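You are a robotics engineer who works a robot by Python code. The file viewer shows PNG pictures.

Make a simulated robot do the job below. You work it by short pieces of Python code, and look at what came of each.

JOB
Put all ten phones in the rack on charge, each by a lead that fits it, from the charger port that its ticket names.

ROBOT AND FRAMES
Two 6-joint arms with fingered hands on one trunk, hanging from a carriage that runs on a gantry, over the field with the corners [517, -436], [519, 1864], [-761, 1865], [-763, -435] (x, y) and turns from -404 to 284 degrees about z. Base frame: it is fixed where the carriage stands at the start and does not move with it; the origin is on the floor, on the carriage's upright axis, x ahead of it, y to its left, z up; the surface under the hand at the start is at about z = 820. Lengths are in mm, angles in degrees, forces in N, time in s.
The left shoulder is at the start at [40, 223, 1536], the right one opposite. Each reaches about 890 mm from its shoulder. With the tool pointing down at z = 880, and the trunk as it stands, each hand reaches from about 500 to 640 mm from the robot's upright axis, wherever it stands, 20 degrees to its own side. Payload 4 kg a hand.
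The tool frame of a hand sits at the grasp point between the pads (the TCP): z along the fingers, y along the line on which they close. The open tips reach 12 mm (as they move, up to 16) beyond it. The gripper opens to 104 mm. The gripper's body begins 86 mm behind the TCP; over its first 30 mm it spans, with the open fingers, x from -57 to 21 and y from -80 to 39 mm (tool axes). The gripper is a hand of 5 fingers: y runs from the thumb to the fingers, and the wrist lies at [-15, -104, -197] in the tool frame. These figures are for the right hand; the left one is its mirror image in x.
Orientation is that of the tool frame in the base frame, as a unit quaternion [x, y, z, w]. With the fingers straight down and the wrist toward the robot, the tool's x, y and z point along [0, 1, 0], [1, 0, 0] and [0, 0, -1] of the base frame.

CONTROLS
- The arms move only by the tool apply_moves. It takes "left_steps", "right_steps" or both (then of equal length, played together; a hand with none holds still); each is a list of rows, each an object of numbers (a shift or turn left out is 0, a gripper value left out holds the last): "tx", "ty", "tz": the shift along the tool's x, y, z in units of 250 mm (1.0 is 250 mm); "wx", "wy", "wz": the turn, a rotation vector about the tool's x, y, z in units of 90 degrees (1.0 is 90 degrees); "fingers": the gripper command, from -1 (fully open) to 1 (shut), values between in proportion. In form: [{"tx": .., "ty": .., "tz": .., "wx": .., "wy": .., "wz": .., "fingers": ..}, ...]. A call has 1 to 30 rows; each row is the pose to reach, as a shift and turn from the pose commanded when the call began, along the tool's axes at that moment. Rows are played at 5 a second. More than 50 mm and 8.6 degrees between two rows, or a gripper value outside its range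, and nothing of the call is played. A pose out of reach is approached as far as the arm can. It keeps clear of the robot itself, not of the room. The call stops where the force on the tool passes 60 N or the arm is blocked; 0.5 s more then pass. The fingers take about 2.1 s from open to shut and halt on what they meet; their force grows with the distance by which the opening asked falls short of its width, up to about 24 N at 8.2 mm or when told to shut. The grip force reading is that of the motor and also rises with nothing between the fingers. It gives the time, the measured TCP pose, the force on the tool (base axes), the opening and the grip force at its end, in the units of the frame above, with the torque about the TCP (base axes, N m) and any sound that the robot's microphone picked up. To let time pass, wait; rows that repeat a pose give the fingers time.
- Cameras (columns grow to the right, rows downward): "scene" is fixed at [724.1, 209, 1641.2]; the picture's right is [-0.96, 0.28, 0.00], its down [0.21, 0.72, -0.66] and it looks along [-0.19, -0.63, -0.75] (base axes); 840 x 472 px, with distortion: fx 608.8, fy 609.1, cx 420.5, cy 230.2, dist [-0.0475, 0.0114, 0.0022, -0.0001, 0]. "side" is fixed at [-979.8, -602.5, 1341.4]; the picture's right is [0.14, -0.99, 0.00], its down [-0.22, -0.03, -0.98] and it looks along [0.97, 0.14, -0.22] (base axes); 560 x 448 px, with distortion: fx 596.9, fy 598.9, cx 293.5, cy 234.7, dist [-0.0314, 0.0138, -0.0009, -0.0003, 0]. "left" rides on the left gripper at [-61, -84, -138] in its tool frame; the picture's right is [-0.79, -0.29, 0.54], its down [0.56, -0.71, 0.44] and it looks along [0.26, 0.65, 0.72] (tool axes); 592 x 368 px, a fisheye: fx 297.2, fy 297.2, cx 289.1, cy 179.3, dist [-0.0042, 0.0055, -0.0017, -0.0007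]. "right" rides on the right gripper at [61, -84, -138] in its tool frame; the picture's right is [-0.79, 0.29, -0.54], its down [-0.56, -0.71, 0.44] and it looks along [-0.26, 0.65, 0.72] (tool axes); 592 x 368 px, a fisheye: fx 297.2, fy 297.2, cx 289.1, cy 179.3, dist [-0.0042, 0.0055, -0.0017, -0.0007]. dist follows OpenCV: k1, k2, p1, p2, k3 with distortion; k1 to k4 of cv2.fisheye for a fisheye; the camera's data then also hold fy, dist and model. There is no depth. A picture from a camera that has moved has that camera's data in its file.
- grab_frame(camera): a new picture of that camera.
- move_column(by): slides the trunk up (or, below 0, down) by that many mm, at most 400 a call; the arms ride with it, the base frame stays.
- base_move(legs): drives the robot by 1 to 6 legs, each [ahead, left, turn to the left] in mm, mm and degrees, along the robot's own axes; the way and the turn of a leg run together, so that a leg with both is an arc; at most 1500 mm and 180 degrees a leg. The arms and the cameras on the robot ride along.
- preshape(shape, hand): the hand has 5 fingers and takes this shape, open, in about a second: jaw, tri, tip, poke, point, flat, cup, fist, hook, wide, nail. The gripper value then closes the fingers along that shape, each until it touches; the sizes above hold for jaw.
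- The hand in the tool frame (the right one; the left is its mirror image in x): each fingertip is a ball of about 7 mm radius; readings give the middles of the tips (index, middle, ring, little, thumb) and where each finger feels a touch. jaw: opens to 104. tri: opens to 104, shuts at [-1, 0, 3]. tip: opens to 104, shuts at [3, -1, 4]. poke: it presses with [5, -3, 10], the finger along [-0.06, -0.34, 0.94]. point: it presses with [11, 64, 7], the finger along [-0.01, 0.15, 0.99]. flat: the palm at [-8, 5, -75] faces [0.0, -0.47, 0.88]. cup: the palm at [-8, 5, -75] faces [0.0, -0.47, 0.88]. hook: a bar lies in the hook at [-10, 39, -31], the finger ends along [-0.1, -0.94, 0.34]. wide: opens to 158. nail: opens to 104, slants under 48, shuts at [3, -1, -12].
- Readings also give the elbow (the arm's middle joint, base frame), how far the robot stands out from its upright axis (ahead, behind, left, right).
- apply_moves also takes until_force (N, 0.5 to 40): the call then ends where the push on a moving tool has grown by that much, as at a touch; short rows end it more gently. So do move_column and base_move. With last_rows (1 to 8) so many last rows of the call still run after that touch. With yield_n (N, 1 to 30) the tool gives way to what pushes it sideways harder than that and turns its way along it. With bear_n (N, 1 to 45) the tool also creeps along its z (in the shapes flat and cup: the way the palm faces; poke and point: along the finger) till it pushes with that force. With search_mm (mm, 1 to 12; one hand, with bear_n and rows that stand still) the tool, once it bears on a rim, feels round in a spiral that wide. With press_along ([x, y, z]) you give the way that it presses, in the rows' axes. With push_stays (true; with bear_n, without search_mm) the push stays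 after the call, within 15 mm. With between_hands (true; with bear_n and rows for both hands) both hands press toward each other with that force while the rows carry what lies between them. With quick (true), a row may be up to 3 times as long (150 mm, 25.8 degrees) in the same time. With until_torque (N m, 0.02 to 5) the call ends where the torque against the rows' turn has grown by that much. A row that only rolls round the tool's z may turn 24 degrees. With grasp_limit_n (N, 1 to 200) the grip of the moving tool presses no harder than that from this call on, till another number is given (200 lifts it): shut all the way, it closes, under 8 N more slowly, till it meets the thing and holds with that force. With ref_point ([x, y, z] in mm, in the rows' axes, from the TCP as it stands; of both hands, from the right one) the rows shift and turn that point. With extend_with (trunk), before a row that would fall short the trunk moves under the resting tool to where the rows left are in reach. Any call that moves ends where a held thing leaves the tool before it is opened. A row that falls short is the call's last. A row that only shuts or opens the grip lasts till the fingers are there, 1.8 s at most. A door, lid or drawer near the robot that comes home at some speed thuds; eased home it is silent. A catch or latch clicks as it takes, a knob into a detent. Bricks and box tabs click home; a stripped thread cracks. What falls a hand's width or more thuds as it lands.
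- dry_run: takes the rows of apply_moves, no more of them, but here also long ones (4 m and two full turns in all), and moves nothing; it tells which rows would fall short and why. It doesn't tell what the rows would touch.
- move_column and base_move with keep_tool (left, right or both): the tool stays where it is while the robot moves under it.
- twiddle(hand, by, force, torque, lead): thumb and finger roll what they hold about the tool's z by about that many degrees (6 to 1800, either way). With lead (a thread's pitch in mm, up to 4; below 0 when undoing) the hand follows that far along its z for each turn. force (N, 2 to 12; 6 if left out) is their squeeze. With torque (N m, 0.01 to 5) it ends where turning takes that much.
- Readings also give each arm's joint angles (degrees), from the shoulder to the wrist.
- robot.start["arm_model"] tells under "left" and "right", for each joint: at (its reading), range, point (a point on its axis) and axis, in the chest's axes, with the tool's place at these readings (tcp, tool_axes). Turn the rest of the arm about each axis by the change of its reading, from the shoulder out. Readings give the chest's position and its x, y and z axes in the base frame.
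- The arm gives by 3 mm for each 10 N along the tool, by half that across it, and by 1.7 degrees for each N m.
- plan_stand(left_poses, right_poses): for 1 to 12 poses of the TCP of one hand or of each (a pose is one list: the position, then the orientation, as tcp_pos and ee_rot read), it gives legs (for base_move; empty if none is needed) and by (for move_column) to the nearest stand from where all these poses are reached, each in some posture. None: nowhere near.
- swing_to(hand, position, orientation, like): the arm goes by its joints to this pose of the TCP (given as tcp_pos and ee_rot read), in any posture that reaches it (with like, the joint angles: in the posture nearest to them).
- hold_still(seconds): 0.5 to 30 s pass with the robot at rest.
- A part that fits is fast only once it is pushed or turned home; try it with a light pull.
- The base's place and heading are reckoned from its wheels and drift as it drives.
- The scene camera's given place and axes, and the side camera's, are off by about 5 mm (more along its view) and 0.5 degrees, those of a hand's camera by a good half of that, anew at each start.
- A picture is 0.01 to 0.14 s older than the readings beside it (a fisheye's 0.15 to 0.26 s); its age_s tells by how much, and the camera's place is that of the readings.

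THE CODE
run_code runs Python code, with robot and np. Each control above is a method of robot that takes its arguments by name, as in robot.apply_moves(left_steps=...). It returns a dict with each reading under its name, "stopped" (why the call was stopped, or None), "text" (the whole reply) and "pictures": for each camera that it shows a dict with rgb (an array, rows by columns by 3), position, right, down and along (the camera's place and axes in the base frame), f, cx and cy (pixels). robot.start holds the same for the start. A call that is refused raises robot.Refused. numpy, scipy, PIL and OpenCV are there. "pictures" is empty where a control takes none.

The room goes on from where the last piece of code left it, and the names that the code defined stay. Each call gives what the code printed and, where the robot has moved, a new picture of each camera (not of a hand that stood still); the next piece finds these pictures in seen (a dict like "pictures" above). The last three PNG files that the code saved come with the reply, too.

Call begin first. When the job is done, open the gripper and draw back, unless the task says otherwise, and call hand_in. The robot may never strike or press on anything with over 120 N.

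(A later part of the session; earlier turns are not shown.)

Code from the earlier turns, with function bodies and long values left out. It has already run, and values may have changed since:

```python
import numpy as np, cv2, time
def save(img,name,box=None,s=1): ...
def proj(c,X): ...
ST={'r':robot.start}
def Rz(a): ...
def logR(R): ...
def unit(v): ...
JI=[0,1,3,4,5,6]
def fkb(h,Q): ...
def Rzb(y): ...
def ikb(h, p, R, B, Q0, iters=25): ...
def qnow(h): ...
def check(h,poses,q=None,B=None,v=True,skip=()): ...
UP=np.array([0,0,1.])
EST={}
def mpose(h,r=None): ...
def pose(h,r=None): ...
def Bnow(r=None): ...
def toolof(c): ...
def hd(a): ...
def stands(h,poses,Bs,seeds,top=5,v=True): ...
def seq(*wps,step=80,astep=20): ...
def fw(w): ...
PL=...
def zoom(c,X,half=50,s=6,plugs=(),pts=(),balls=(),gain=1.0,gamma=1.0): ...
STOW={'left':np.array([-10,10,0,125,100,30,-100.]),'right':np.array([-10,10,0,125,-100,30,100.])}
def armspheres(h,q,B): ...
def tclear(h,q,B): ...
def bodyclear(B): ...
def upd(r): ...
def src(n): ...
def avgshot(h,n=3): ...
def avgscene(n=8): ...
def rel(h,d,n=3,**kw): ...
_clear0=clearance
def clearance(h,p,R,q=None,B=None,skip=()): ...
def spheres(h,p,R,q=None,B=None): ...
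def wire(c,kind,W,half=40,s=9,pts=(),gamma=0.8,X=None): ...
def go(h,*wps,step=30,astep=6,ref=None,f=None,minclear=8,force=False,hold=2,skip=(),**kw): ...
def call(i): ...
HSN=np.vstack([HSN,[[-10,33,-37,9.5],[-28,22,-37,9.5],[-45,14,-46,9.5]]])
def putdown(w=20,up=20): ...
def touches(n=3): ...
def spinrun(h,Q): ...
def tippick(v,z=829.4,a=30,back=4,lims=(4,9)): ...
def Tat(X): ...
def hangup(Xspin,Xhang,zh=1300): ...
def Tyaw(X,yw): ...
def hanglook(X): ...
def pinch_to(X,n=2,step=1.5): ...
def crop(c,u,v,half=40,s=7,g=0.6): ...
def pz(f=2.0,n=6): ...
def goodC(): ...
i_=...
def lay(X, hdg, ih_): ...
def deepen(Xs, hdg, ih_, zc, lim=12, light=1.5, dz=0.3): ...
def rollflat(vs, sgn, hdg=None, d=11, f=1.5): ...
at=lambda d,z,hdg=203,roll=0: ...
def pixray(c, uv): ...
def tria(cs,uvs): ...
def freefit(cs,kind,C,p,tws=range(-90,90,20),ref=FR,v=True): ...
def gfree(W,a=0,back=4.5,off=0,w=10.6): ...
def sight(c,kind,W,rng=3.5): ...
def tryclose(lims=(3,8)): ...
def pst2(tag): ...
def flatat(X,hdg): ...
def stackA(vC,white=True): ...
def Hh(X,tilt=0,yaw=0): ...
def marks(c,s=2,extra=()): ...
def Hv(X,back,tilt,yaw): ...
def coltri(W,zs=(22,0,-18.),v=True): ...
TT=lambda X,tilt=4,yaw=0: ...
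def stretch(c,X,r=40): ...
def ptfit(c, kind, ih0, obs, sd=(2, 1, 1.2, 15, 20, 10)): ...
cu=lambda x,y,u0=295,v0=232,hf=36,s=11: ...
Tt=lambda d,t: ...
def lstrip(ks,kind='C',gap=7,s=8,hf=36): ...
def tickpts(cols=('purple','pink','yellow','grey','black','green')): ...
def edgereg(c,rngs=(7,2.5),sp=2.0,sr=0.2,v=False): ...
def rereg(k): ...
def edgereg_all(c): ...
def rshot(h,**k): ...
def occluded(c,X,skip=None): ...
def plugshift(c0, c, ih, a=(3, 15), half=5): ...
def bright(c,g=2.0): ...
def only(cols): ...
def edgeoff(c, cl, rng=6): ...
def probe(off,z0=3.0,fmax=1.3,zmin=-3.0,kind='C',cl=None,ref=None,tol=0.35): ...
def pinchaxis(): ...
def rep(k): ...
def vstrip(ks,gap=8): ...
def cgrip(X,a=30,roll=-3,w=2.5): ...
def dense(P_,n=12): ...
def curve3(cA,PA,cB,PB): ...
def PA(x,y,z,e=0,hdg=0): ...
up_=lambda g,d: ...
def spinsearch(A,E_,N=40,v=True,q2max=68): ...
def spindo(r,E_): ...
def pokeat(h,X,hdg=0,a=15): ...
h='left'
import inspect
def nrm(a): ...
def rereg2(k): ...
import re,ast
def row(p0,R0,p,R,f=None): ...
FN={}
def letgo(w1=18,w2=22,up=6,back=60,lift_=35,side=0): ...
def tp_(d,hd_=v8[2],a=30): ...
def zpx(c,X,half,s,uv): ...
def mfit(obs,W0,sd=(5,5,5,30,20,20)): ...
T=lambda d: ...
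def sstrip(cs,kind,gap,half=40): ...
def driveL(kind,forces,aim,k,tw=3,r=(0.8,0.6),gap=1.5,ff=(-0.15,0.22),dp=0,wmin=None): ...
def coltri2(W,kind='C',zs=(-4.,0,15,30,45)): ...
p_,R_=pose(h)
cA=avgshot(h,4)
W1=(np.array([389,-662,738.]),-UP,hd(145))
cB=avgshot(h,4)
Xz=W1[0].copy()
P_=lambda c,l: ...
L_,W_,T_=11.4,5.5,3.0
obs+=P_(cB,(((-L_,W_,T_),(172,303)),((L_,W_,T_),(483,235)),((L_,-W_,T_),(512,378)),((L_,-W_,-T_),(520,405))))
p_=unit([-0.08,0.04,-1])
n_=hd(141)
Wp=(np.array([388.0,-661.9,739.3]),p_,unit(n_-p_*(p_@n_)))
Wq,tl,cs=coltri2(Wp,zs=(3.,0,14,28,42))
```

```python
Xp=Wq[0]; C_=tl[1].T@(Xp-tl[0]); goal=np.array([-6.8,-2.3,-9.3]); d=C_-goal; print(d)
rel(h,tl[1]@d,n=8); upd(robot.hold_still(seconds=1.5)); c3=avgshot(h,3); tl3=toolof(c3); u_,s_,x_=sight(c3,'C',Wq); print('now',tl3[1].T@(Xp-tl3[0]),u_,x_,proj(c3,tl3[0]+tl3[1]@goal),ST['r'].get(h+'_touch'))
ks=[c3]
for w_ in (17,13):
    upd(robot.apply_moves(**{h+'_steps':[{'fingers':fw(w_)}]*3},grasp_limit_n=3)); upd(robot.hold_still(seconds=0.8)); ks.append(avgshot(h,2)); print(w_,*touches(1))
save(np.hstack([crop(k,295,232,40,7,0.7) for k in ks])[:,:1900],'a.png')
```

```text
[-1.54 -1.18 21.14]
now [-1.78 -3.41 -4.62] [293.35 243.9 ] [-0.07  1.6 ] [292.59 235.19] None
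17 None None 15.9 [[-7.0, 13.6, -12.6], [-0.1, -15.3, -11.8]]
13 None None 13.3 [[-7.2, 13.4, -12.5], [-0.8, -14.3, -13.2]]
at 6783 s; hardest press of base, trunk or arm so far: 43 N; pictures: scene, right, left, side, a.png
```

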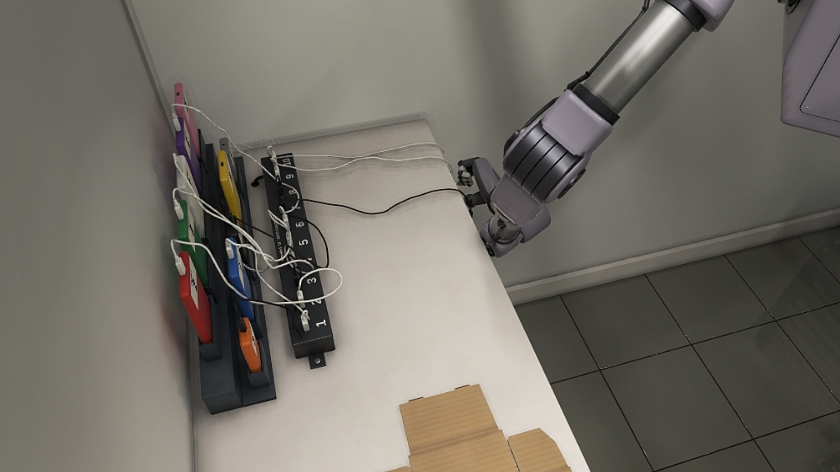

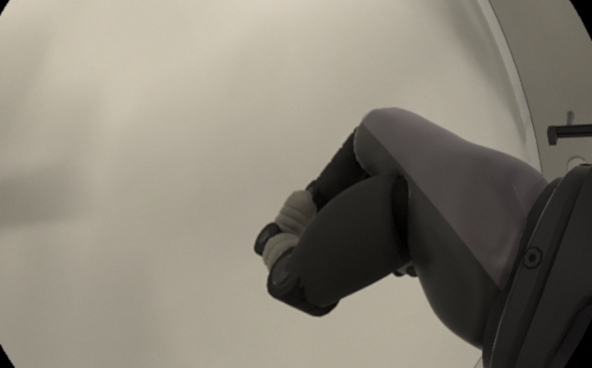

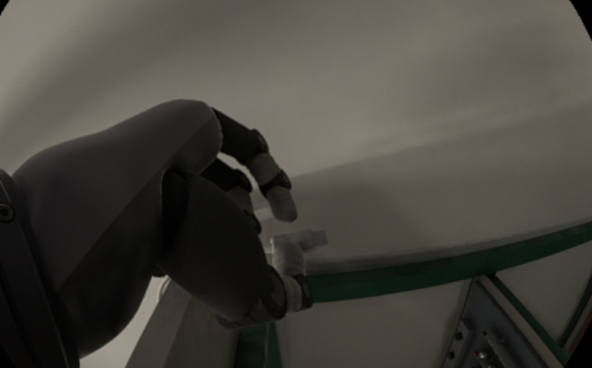

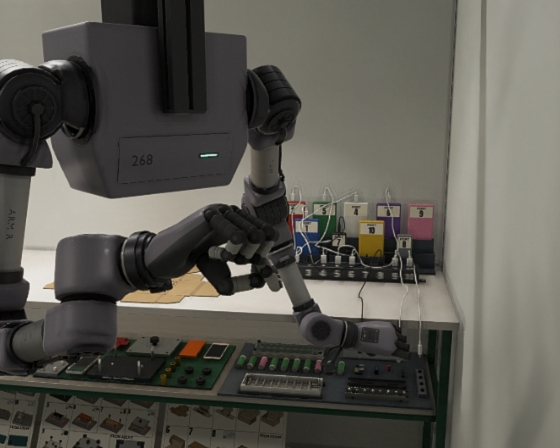

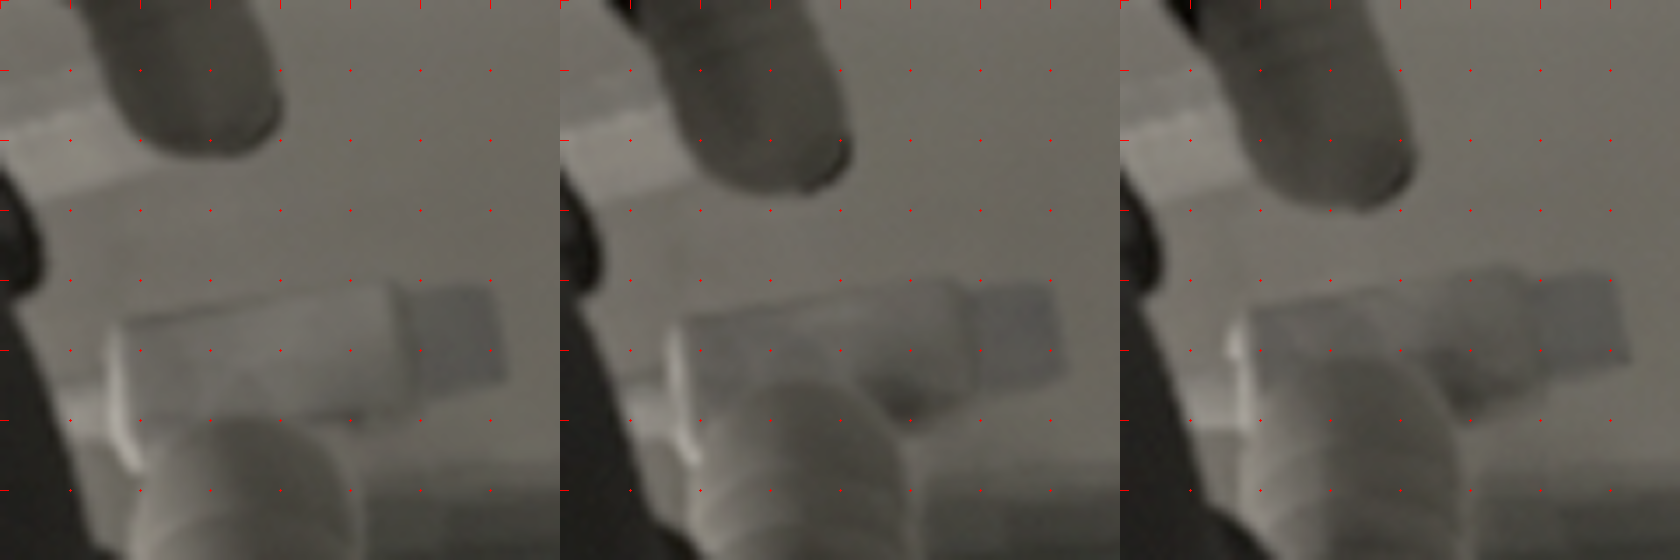

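```python
upd(robot.apply_moves(**{h+'_steps':[{'fingers':fw(w_)} for w_ in (16,20,24,24)]})); upd(robot.hold_still(seconds=2)); print(ST['r']['text']); print(src('rel')); print(src('col')); print(EST[h],mpose(h),tl)
p_,R_=mpose(h); print(clearance(h,p_,R_,qnow(h),Bnow()),np.round(logR(R_@tl[1].T),1))
```

```text
time_s: 6786.2
left_tcp_pos: [388.6, -668.5, 740.1]
left_ee_rot: [0.846, -0.172, 0.446, 0.234]
left_contact_force: [-0.7, 0.0, 0.2]
left_mean force: [-0.19, 0.05, 0.07]
left_moment: [-0.04, 0.0, 0.01]
left_grip_width: 22.2
left_grip_force: 0.0
left_shape: nail
left_fingertips: [[-8.2, 17.8, -12.2], [10.3, -4.9, -46.2], [26.0, -6.8, -55.8], [42.1, -10.4, -60.9], [-2.1, -19.7, -12.6]]
left_joint angles: [-44.1, 25.7, 0.0, 65.9, -97.9, -54.0, 104.6]
left_elbow: [389.0, -339.7, 1095.1]
right_tcp_pos: [-378.5, -502.3, 1159.9]
right_ee_rot: [0.836, 0.026, -0.181, 0.517]
right_contact_force: [0.8, 0.1, 0.4]
right_mean force: [0.02, -0.12, -0.04]
right_moment: [0.02, 0.0, 0.01]
right_grip_width: 0.0
right_grip_force: 0.1
right_shape: poke
right_fingertips: [[4.6, -12.2, -2.3], [-10.8, -2.7, -47.1], [-26.9, -7.0, -55.6], [-41.7, -9.6, -62.3], [14.6, 0.4, -35.1]]
right_joint angles: [-10.3, 11.0, 0.0, 124.6, -98.2, 29.3, 99.2]
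right_elbow: [-223.0, -44.5, 1000.4]
the left forearm leant on something, up to 28 N
trunk travel left (down, up): [-512.0, 288.0]
robot x, y, heading: [1.5, -224.3, -129.7]
stands out: [466.0, 227.0, 582.0, 350.0]
chest position: [0.2, -220.7, 1339.0]
chest axes: [[-0.6369, -0.771, 0.0016], [0.771, -0.6369, -0.0029], [0.0032, -0.0006, 1.0]]
hardest press of base, trunk or arm so far: 43 N
stops so far: 1
#195 def rel(h,d,n=3,**kw):
    R=pose(h)[1]; t=R.T@np.array(d,float)/250
    rows=[dict(tx=float(t[0]*s),ty=float(t[1]*s),tz=float(t[2]*s)) for s in list(np.linspace(0,1,n+1)[1:])+[1,1]]
    r=upd(robot.apply_moves(**{h+'_steps':rows},**kw)); EST[h]=None; return r

#196 def col(h,by,**kw):
    r=upd(robot.move_column(by=float(by),**kw)); EST[h]=None; return r

None (array([ 390.62, -667.6 ,  740.1 ]), array([[ 0.54, -0.5 ,  0.67],
       [-0.08, -0.83, -0.55],
       [ 0.84,  0.24, -0.49]])) (array([ 382.62, -658.42,  753.59]), array([[ 0.53, -0.51,  0.68],
       [-0.09, -0.83, -0.55],
       [ 0.84,  0.23, -0.48]]))
(14.0, 'table', 9) [-0.1  0.8  0.2]
at 6786 s; hardest press of base, trunk or arm so far: 43 N; pictures: scene, left, side
```

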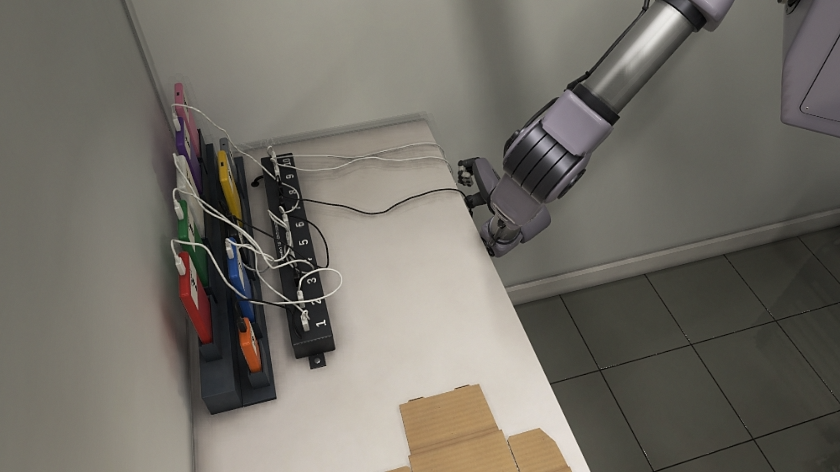

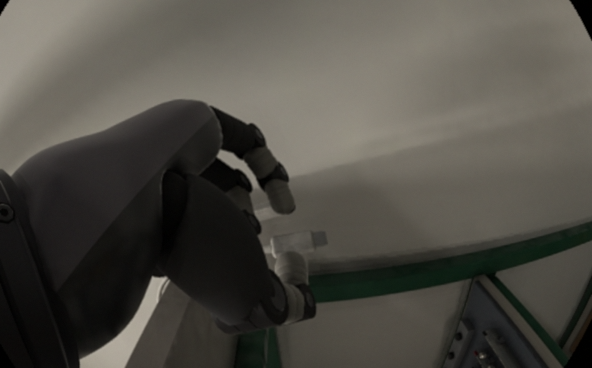

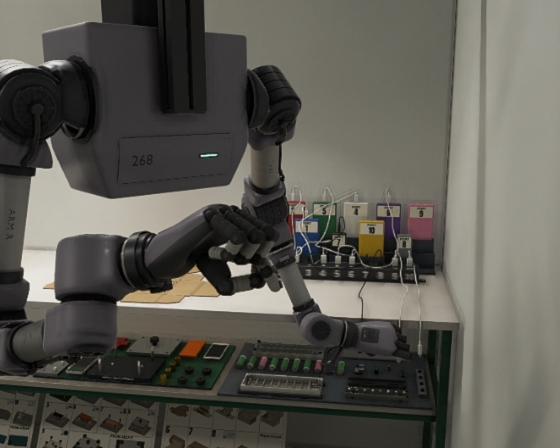

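```python
qLean=qnow(h).copy(); BLean=Bnow().copy()
rel(h,np.array([-14.,5,6]),n=4); rel(h,np.array([-14.,8,6]),n=4); r=upd(robot.hold_still(seconds=1.5)); print([l for l in r['text'].split('\n') if 'lean' in l or 'hardest' in l],np.round(qnow(h)),Bnow())
print(src('_clear0')); print(src('armclear')); print(src('tclear')); print(HSN)
pts=fkb(h,np.array(qLean)[None])[2][0]@Rz(BLean[3]).T+BLean[:3]; print(np.round(pts))
s1=avgscene(); save(np.hstack([zoom(s1,pts[4],60,7,pts=list(pts))]),'a.png')
```

```text
['hardest press of base, trunk or arm so far: 43 N'] [-46.  23.   0.  72. -96. -55.  98.] [   5.22 -220.49 1338.6  -129.54]
None
#19 def armclear(h,Q,B):
    pts=np.einsum('nij,nkj->nki',Rzb(B[:,3]),fkb(h,Q)[2])+B[:,None,:3]; sh,el,wr=pts[:,1],pts[:,2],pts[:,4]; cl=np.full(len(Q),1e9)
    for C,r in [(sh,95),(sh*.5+el*.5,65),(el,85),(el*.7+wr*.3,70),(el*.4+wr*.6,50)]:
        cl=np.minimum(cl,np.min([C[:,1]-WALLY,WALLX-C[:,0],np.hypot(np.maximum(C[:,2]-TZ-30,0),np.maximum(415-C[:,0],0)),np.hypot(np.maximum(C[:,2]-1060,0),np.maximum(800-C[:,0],0))],0)-r)
    return cl

#68 def tclear(h,q,B):
    p,R=armspheres(h,q,B); C,r=spheres(h,p,R,q,B); d0=clearance(h,p,R,q,B)[0]
    lo=np.array([735,-900,0.]); hi=np.array([1000,-270,1060.]); dd=np.maximum(lo-C,C-hi); d=np.linalg.norm(np.maximum(dd,0),axis=1)+np.minimum(dd.max(1),0)-r
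    return min(d0,d.min()+25)

[[ -18.     5.   -95.    36. ]
 [ -18.   -35.  -115.    38. ]
 [ -15.   -70.  -150.    42. ]
 [ -15.  -104.  -197.    60. ]
 [  66.   -92.  -148.    26. ]
 [  10.    35.   -65.    12. ]
 [   9.    42.   -42.    11. ]
 [   8.    30.   -24.     9. ]
 [   0.   -48.   -72.    17. ]
 [   0.   -48.   -38.    12. ]
 [   0.   -32.   -22.     9. ]
 [ -10.    35.   -55.    11. ]
 [ -30.    33.   -58.    11. ]
 [ -48.    28.   -62.    11. ]
 [ -10.    15.   -36.    10. ]
 [ -28.    12.   -43.    10. ]
 [ -45.     8.   -50.    10. ]
 [ -10.    33.   -37.     9.5]
 [ -28.    22.   -37.     9.5]
 [ -45.    14.   -46.     9.5]]
[[  94. -348. 1339.]
 [ 149. -393. 1339.]
 [ 387. -338. 1095.]
 [ 401. -367.  997.]
 [ 319. -474.  824.]
 [ 332. -526.  811.]]
at 6790 s; hardest press of base, trunk or arm so far: 43 N; pictures: scene, right, left, side, a.png
```

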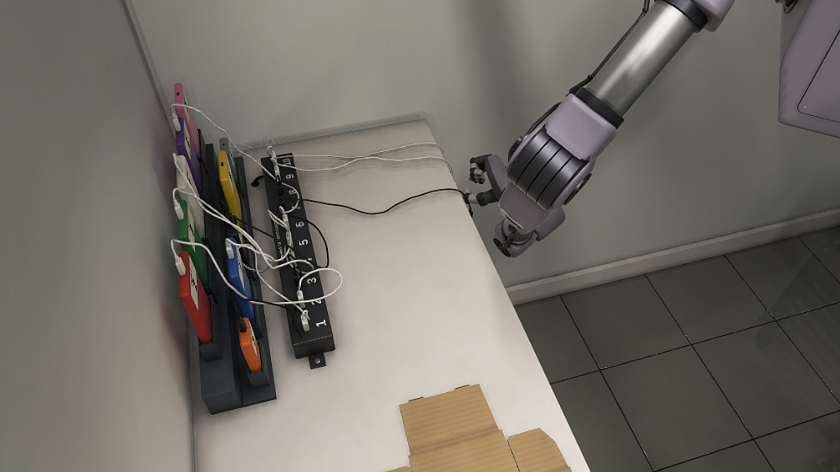

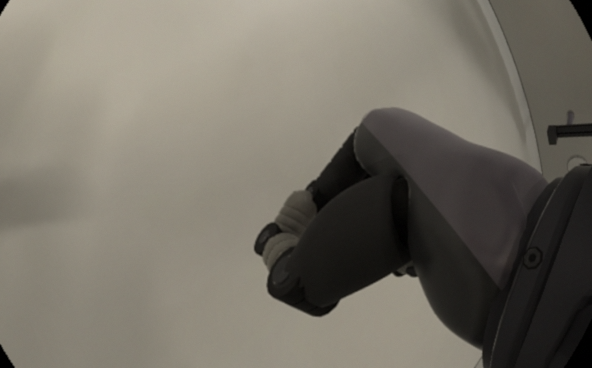

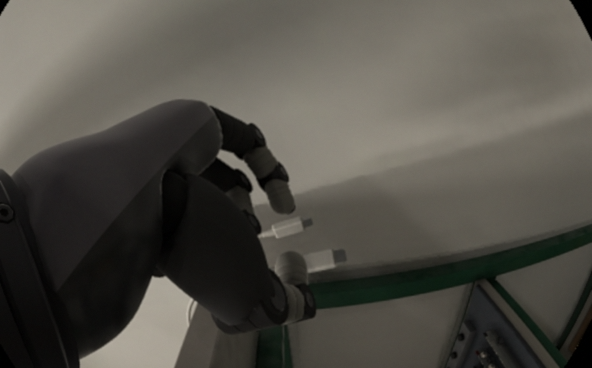

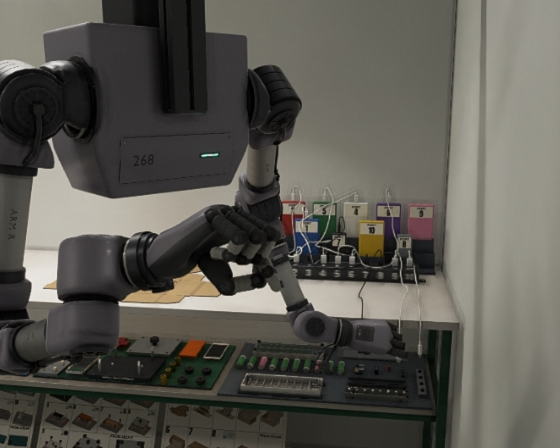

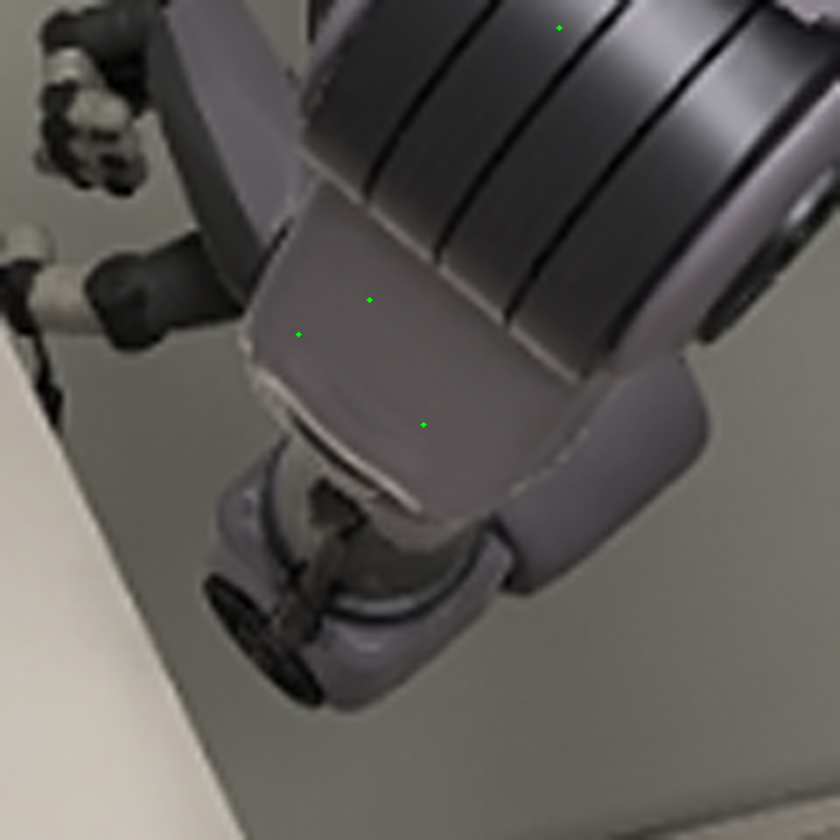

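```python
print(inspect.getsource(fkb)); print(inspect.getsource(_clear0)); print([l for l in ST['r']['text'].split('\n') if ':' not in l])
```

```text
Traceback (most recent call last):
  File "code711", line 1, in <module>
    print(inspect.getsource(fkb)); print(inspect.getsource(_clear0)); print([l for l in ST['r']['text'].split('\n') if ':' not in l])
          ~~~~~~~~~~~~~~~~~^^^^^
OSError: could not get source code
at 6790 s; hardest press of base, trunk or arm so far: 43 N; pictures: none, as the robot has not moved
```

```python
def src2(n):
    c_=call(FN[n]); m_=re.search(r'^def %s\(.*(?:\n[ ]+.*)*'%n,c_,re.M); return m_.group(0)
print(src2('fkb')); print(_clear0.__code__.co_filename,_clear0.__code__.co_firstlineno)
i_=int(_clear0.__code__.co_filename[4:]); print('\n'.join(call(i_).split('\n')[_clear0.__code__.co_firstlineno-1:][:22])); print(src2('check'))
```

```text
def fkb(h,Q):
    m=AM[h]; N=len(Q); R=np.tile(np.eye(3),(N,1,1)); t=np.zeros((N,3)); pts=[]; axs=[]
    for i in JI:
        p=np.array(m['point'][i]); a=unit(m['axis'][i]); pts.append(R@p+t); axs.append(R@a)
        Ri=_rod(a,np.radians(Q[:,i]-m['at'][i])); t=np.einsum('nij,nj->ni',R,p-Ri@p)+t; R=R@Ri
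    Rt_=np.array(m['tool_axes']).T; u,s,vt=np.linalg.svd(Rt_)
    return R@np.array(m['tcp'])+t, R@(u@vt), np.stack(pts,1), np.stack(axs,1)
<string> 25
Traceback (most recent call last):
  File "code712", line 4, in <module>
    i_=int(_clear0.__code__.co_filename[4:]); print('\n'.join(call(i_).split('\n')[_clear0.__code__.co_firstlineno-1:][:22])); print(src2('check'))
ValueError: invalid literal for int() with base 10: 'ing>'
at 6790 s; hardest press of base, trunk or arm so far: 43 N; pictures: none, as the robot has not moved
```

```python
def housing(h,Q,B):
    _,_,pts,axs=fkb(h,np.atleast_2d(Q)); B=np.atleast_2d(B); Rb=Rzb(B[:,3]); pts=np.einsum('nij,nkj->nki',Rb,pts)+B[:,None,:3]; axs=np.einsum('nij,nkj->nki',Rb,axs)
    Pf=pts[:,3]+axs[:,3]*np.sum((pts[:,4]-pts[:,3])*axs[:,3],1)[:,None]; u=Pf-pts[:,4]; u/=np.linalg.norm(u,axis=1)[:,None]
    return np.stack([Pf,Pf+18*u,Pf-60*axs[:,3],Pf-120*axs[:,3]],1),np.array([52.,47,48,45])
def tabledist(C): return np.hypot(np.maximum(412-C[...,0],0),np.maximum(np.maximum(C[...,2]-820,795-C[...,2]),0))
C_,r_=housing(h,qLean,BLean); print(np.round(C_[0]),tabledist(C_[0])-r_)
C_,r_=housing(h,qnow(h),Bnow()); print(np.round(C_[0]),tabledist(C_[0])-r_)
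save(zoom(s1,pts[4],60,7,pts=list(C_[0])),'a.png')
_spheres0=spheres
def spheres(h,p,R,q=None,B=None):
    C,r=_spheres0(h,p,R,q,B)
    if q is not None: C2,r2=housing(h,np.array(q,float),np.array(B,float)); C=np.vstack([C,C2[0]]); r=np.concatenate([r,r2])
    return C,r
print(clearance(h,*armspheres(h,qLean,BLean),qLean,BLean))
_upd0=upd; LEANS=[]
def upd(r):
    for l in r.get('text','').split('\n'):
        if 'leant' in l or 'bumped' in l or 'struck' in l: print('!!',l); LEANS.append((r.get('time_s'),l))
    return _upd0(r)
```

```text
[[ 377. -456.  808.]
 [ 393. -450.  803.]
 [ 370. -481.  754.]
 [ 363. -506.  700.]] [-16.78 -28.29  10.77  61.86]
[[ 352. -443.  813.]
 [ 368. -437.  807.]
 [ 340. -469.  760.]
 [ 329. -495.  708.]] [ 7.86 -3.01 31.59 75.88]
(-25.3, 'table', 27)
at 6790 s; hardest press of base, trunk or arm so far: 43 N; pictures: a.png
```

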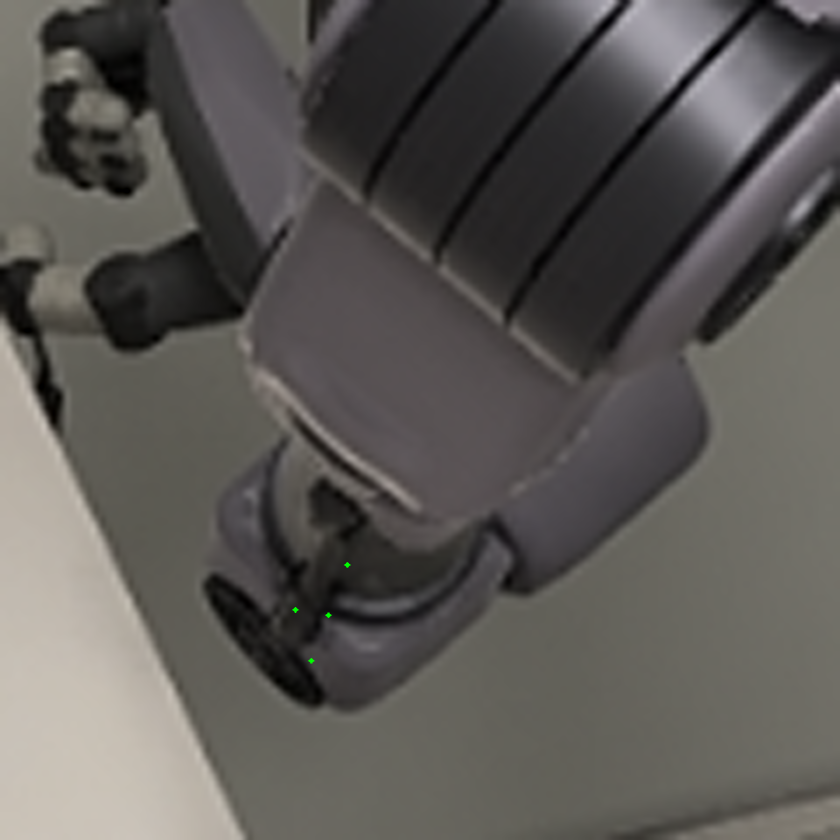

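```python
def housing(h,Q,B):
    _,_,pts,axs=fkb(h,np.atleast_2d(Q)); B=np.atleast_2d(B); Rb=Rzb(B[:,3]); pts=np.einsum('nij,nkj->nki',Rb,pts)+B[:,None,:3]; axs=np.einsum('nij,nkj->nki',Rb,axs)
    Pf=pts[:,3]+axs[:,3]*np.sum((pts[:,4]-pts[:,3])*axs[:,3],1)[:,None]; a=Pf-pts[:,3]; a/=np.linalg.norm(a,axis=1)[:,None]
    return np.stack([Pf,Pf-45*a,Pf-100*a],1),np.array([43.,43,42])
print(clearance(h,*armspheres(h,qLean,BLean),qLean,BLean),clearance(h,*mpose(h),qnow(h),Bnow()))
cA=avgshot(h,4)
ext=np.array([[x,y,z,t] for x in (-200,-150,-100,-50,0) for y in range(-370,-60,50) for z in (1290,1340) for t in range(-140,-75,10)],float); ext=ext[[bodyclear(B)>50 and tclear('right',STOW['right'],B)>70 for B in ext]]; print(len(ext))
for az in (141,150,158):
    n_=hd(az); Wt=(Wq[0],Wp[1],unit(n_-Wp[1]*(Wp[1]@n_)))
    for a in (24,):
        g=gfree(Wt,a); out=stands(h,[gfree(Wt,a,off=30),g],ext,[qnow(h)],v=False); res=[]
        for o in out:
            C_,r_=housing(h,o[6],o[1]); res.append((min(o[0],(tabledist(C_[0])-r_).min()),o))
        res.sort(key=lambda t:-t[0]); qh,E=ikb(h,*g,Bnow(),qnow(h),20); C_,r_=housing(h,qh[0],Bnow())
        print(az,a,'here',np.round((tabledist(C_[0])-r_).min()),[(round(s),o[1].tolist(),np.round(o[6][JI]).astype(int).tolist()) for s,o in res[:2]])
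save(zoom(cA,Wq[0],40,9,[('C',*Wq)],gamma=0.7),'a.png')
```

```text
(-4.8, 'table', 26) (19.9, 'table', 26)
410
141 24 here -15.0 [(10, [-200.0, -120.0, 1290.0, -140.0], [-45, 41, 23, -109, -52, 156]), (8, [-200.0, -170.0, 1340.0, -130.0], [-27, 39, 10, -130, -56, 159])]
150 24 here 17.0 [(32, [-50.0, -170.0, 1290.0, -100.0], [-16, 26, 69, -99, -28, 78]), (32, [-50.0, -120.0, 1290.0, -100.0], [-7, 25, 61, -102, -25, 79])]
158 24 here 44.0 [(49, [-100.0, -70.0, 1290.0, -110.0], [-7, 32, 51, -86, -33, 79]), (47, [-150.0, -220.0, 1340.0, -100.0], [-15, 31, 51, -110, -33, 101])]
at 6791 s; hardest press of base, trunk or arm so far: 43 N; pictures: scene, side, a.png
```

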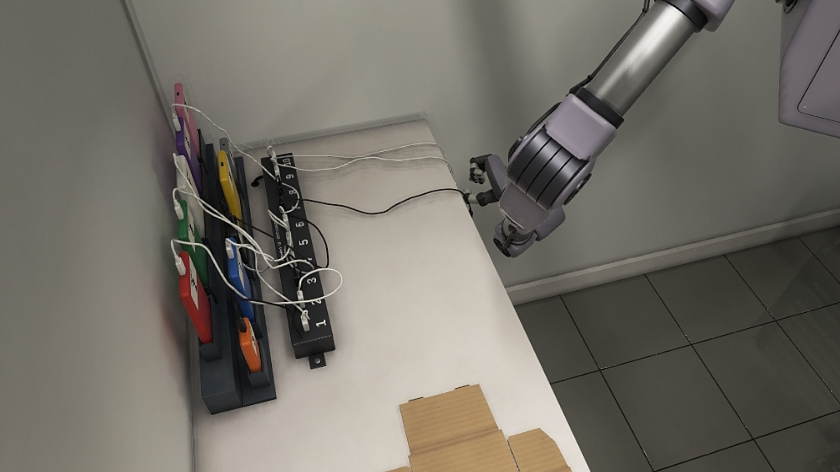

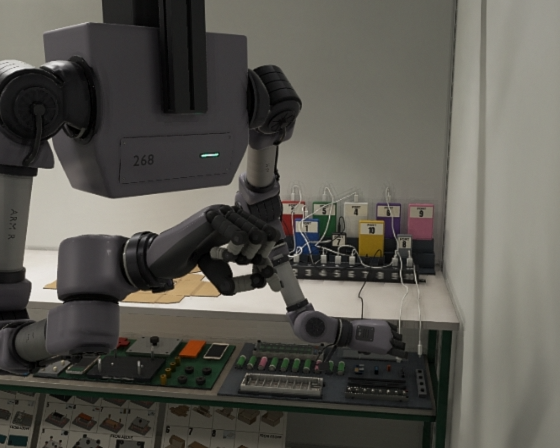

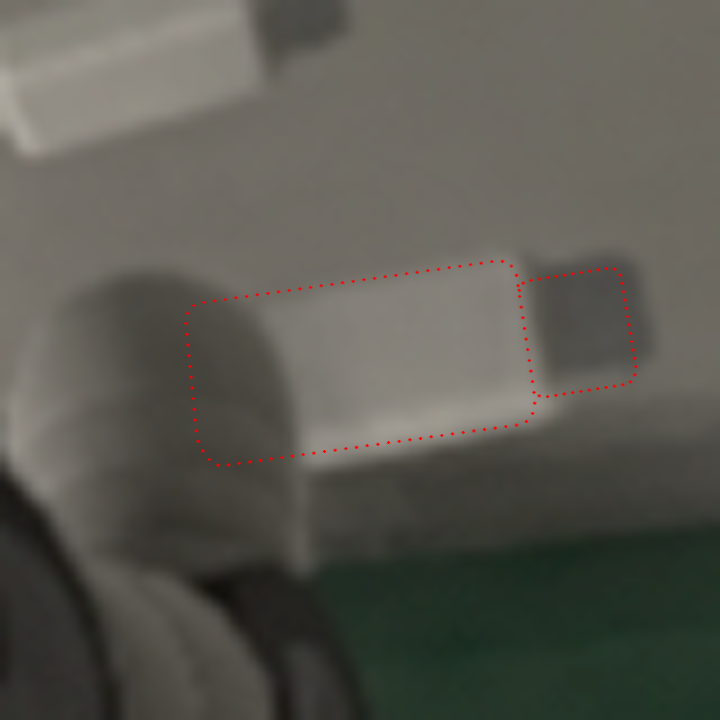

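```python
n_=hd(151); Wt=(Wq[0]+[0,0,-0.8],Wp[1],unit(n_-Wp[1]*(Wp[1]@n_)))
go(h,gfree(Wt,24,off=34),gfree(Wt,24,off=23),step=6,minclear=10); upd(robot.hold_still(seconds=1.2)); print(clearance(h,*gfree(Wt,24))[:3],check(h,seq(pose(h),gfree(Wt,24)),v=False))
n_=hd(143); Wq,tl,cs=coltri2((Wt[0],Wp[1],unit(n_-Wp[1]*(Wp[1]@n_))),zs=(3.,0,14,28,42))
```

```text
(11.7, 'table', 10) {'n': 2, 'bad': None, 'margin': 23, 'jump': 5, 'clear': (11.7, 'table', 10, 1), 'q': array([-42.,  23.,   0.,  68., -87., -57.,  95.])}
z read [3.6, 0.0, 16.3, 29.1, 43.2] read [-3.9  5.8 26.5] [[-0.2, -0.3], [-1.7, 1.5], [2.9, -1.1], [-0.3, 0.1], [-0.7, -0.2]] cmd [-5.2  3.4 22.4] [[-0.2, 0.5], [-0.2, 0.8], [0.7, -0.5], [-0.0, -0.4], [-0.3, -0.4]] [0.28, 0.25, 0.29, 0.29, 0.32] [ 397.3 -672.4  737.2] [ 394.3 -668.6  737.6]
at 6807 s; hardest press of base, trunk or arm so far: 43 N; pictures: scene, left, side, a.png
```

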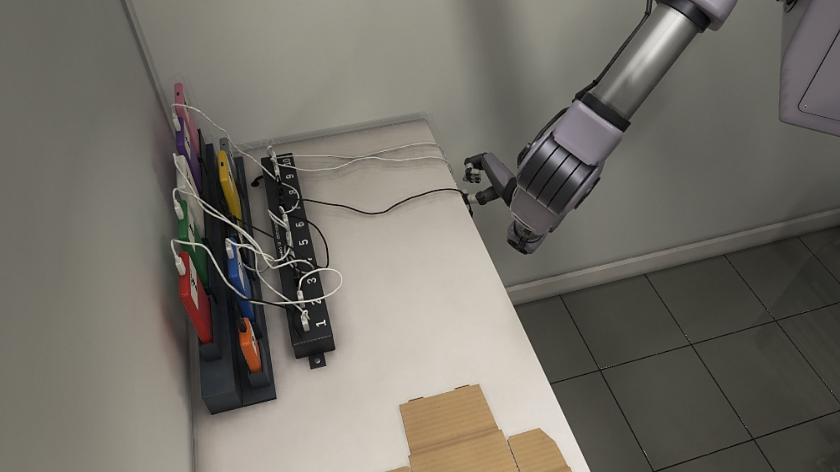

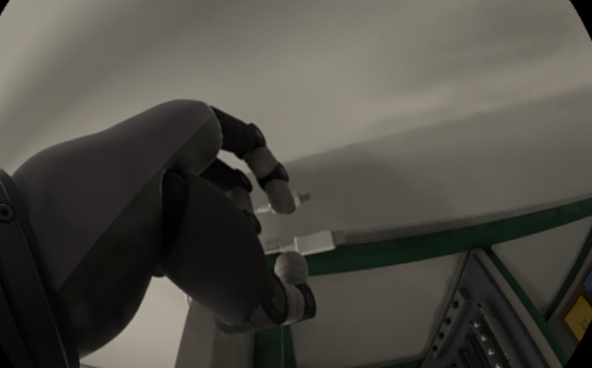

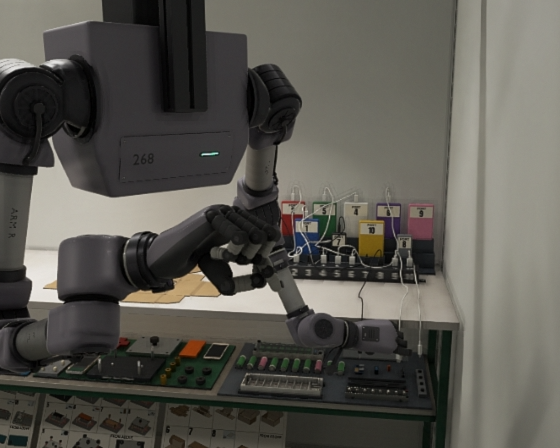

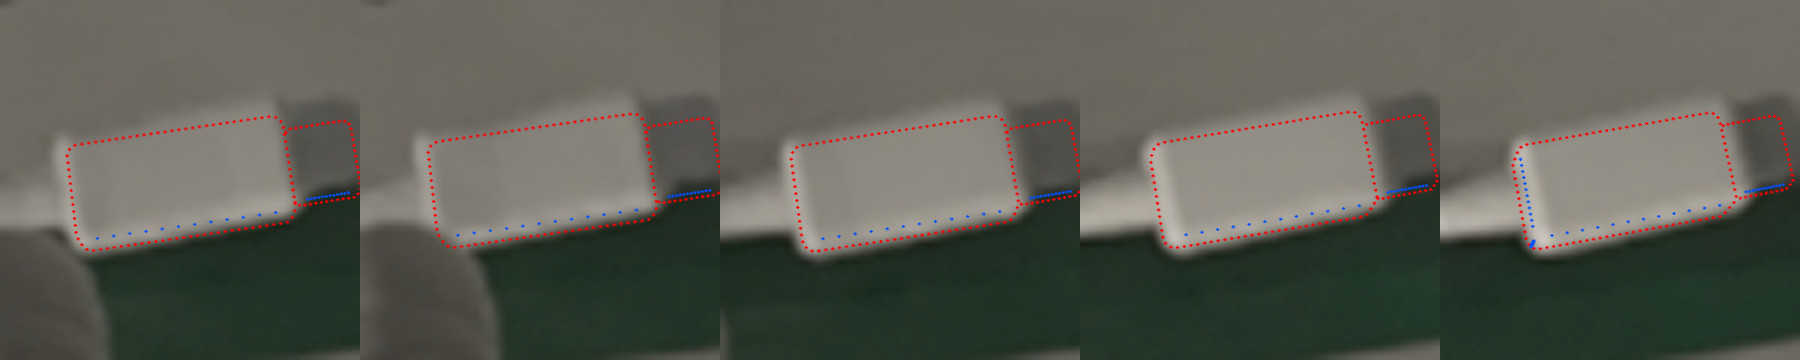

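```python
print(PL); PL['c']=dict(PL['C'],W=11.6,T=6.3,L=23.0)
cB=cs[1]; n_=hd(185); Wt2=(Wt[0],Wp[1],unit(n_-Wp[1]*(Wp[1]@n_)))
go(h,gfree(Wt,24,off=36),gfree(Wt2,24,off=36),step=8,minclear=10); g=pose(h); go(h,(g[0]+[0,0,8],g[1])); upd(robot.hold_still(seconds=1.2)); cA=avgshot(h,4)
go(h,gfree(Wt,24,off=36),gfree(Wt,24,off=23),step=8,minclear=10); upd(robot.hold_still(seconds=1.2)); cB2=avgshot(h,4)
n_=hd(143); W0=(np.array([388,-661.5,739.]),Wp[1],unit(n_-Wp[1]*(Wp[1]@n_))); vs=[cA,cB2,cB]; uv=[sight(c,'c',W0) for c in vs]; print(uv); Xt,e=tria(vs[:2],[u_[0] for u_ in uv[:2]]); tl=toolof(cB2); print(Xt,e,tl[1].T@(Xt-tl[0]))
save(np.hstack([wire(k,'c',(Xt,W0[1],W0[2]),36,8,gamma=0.7) for k in vs]),'a.png')
```

```text
{'A': {'L': 23.0, 'W': 15.4, 'T': 7.2, 'l': 9.2, 'w': 11.6, 't': 4.5}, 'C': {'L': 22.5, 'W': 10.6, 'T': 5.8, 'l': 7.0, 'w': 8.0, 't': 2.6}, 'O': {'L': 23.0, 'W': 8.4, 'T': 7.4, 'l': 14.0, 'w': 3.0, 't': 3.3}, 'Cs': {'L': 22.5, 'W': 5.8, 'T': 10.6, 'l': 7.0, 'w': 2.6, 't': 8.0}}
[(array([335.79, 247.34]), np.float64(0.3022864775716158), array([ 2.09, -0.14])), (array([312.58, 240.81]), np.float64(0.24785541452192167), array([0.26, 0.37])), (array([313.25, 242.59]), np.float64(0.25185987466378573), array([0.96, 1.06]))]
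[ 389.87 -664.15  738.64] [[0.3, -0.1], [-0.3, 0.1]] [-7.2   1.72 14.37]
at 6816 s; hardest press of base, trunk or arm so far: 43 N; pictures: scene, side, a.png
```

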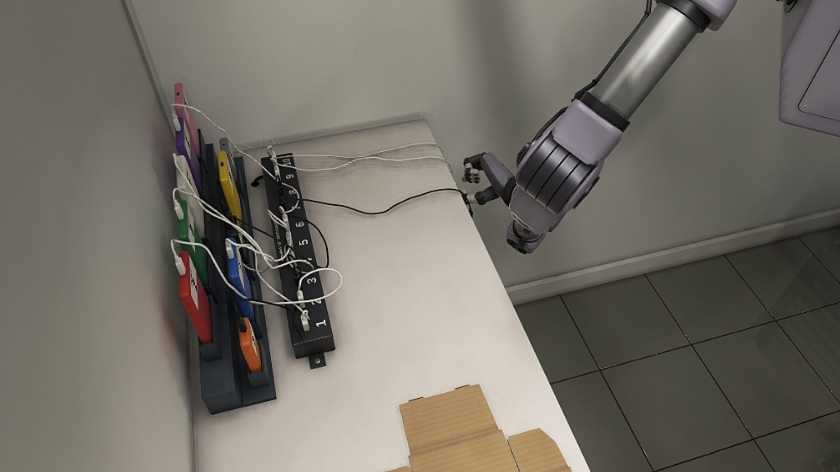

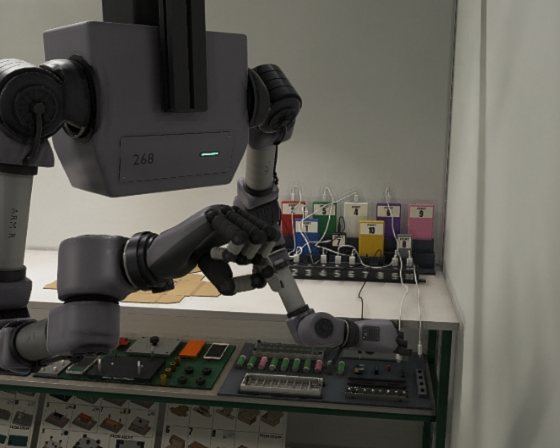

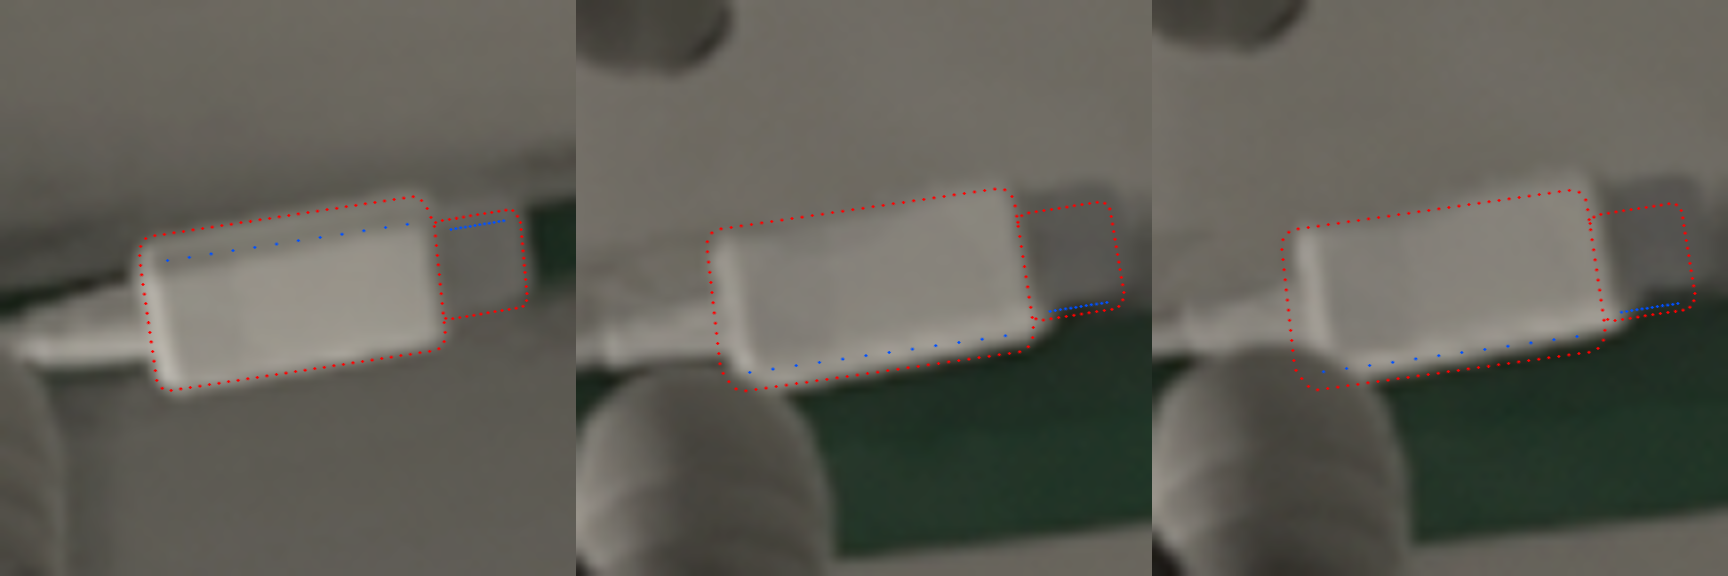

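```python
C_=np.array([-7.8,1.5,13.7]); Xp=tl[0]+tl[1]@C_; goal=np.array([-6.8,-2.0,-9.3]); d=C_-goal; print(d,clearance(h,tl[0]+tl[1]@d,tl[1],qnow(h),Bnow())[:3],check(h,[(tl[0]+tl[1]@d,tl[1])],v=False))
r=rel(h,tl[1]@d,n=8); upd(robot.hold_still(seconds=1.5)); c3=avgshot(h,3); tl3=toolof(c3); Wq=(Xp,W0[1],W0[2]); u_,s_,x_=sight(c3,'c',Wq); now=tl3[1].T@(Xp-tl3[0]); print('now',now,u_,x_,proj(c3,tl3[0]+tl3[1]@goal),ST['r'].get(h+'_touch'))
ks=[c3]
if np.linalg.norm(now-goal)<2:
  for w_ in (17,13):
    upd(robot.apply_moves(**{h+'_steps':[{'fingers':fw(w_)}]*3},grasp_limit_n=3)); upd(robot.hold_still(seconds=0.8)); ks.append(avgshot(h,2)); print(w_,*touches(1))
save(np.hstack([crop(k,295,232,40,7,0.7) for k in ks])[:,:1900],'a.png')
```

```text
[-1.   3.5 23. ] (12.1, 'table', 10) {'n': 1, 'bad': None, 'margin': 25, 'jump': 5, 'clear': (12.1, 'table', 10, 0), 'q': array([-41.,  23.,   0.,  67., -87., -56.,  94.])}
now [-6.44 -3.38 -6.33] [294.77 237.73] [ 0.62 -0.4 ] [292.42 234.72] None
at 6821 s; hardest press of base, trunk or arm so far: 43 N; pictures: scene, left, side, a.png
```

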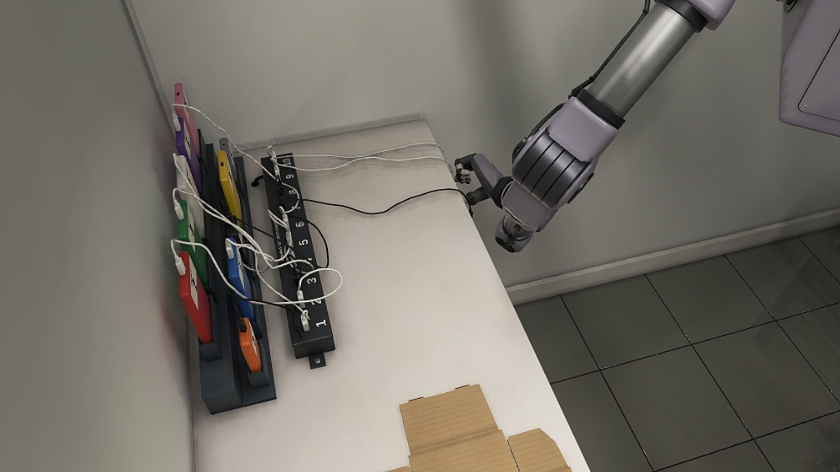

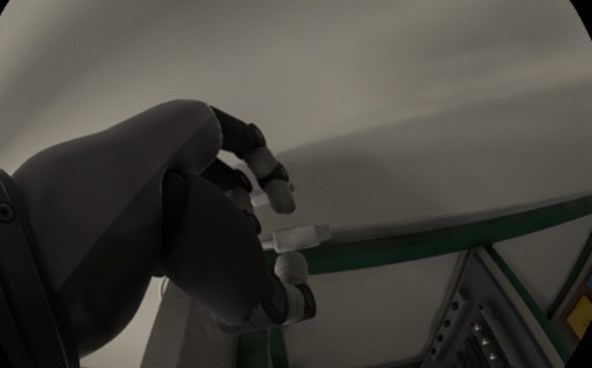

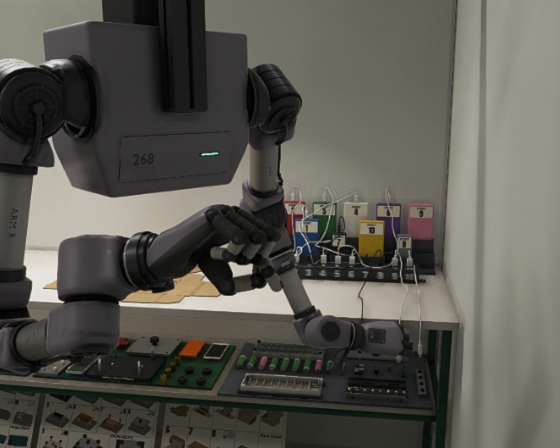

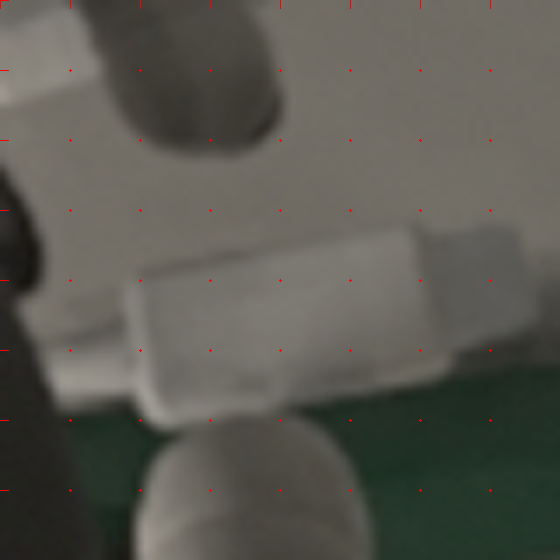

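```python
r=rel(h,pose(h)[1]@np.array([0,-0.4,3.0]),n=3); upd(robot.hold_still(seconds=1.2)); c3=avgshot(h,3); tl3=toolof(c3); u_,s_,x_=sight(c3,'c',Wq); now=tl3[1].T@(Xp-tl3[0]); print('now',now,u_,x_,proj(c3,tl3[0]+tl3[1]@goal),ST['r'].get(h+'_touch'))
ks=[c3]
for w_ in (17,13.5,10):
    upd(robot.apply_moves(**{h+'_steps':[{'fingers':fw(w_)}]*3},grasp_limit_n=3)); upd(robot.hold_still(seconds=0.8)); ks.append(avgshot(h,2)); print(w_,*touches(1))
save(np.hstack([crop(k,295,232,38,6,0.7) for k in ks])[:,:1900],'a.png')
```

```text
now [ -8.82  -3.38 -10.41] [291.18 234.41] [ 0.15 -2.06] [292.42 234.72] None
17 None None 17.5 [[-6.9, 14.9, -12.0], [-1.5, -16.9, -13.3]]
13.5 None None 13.8 [[-6.2, 12.3, -12.3], [-1.0, -15.0, -12.9]]
10 None None 10.2 [[-7.1, 11.7, -11.6], [-1.3, -13.7, -12.9]]
at 6835 s; hardest press of base, trunk or arm so far: 43 N; pictures: scene, left, side, a.png
```

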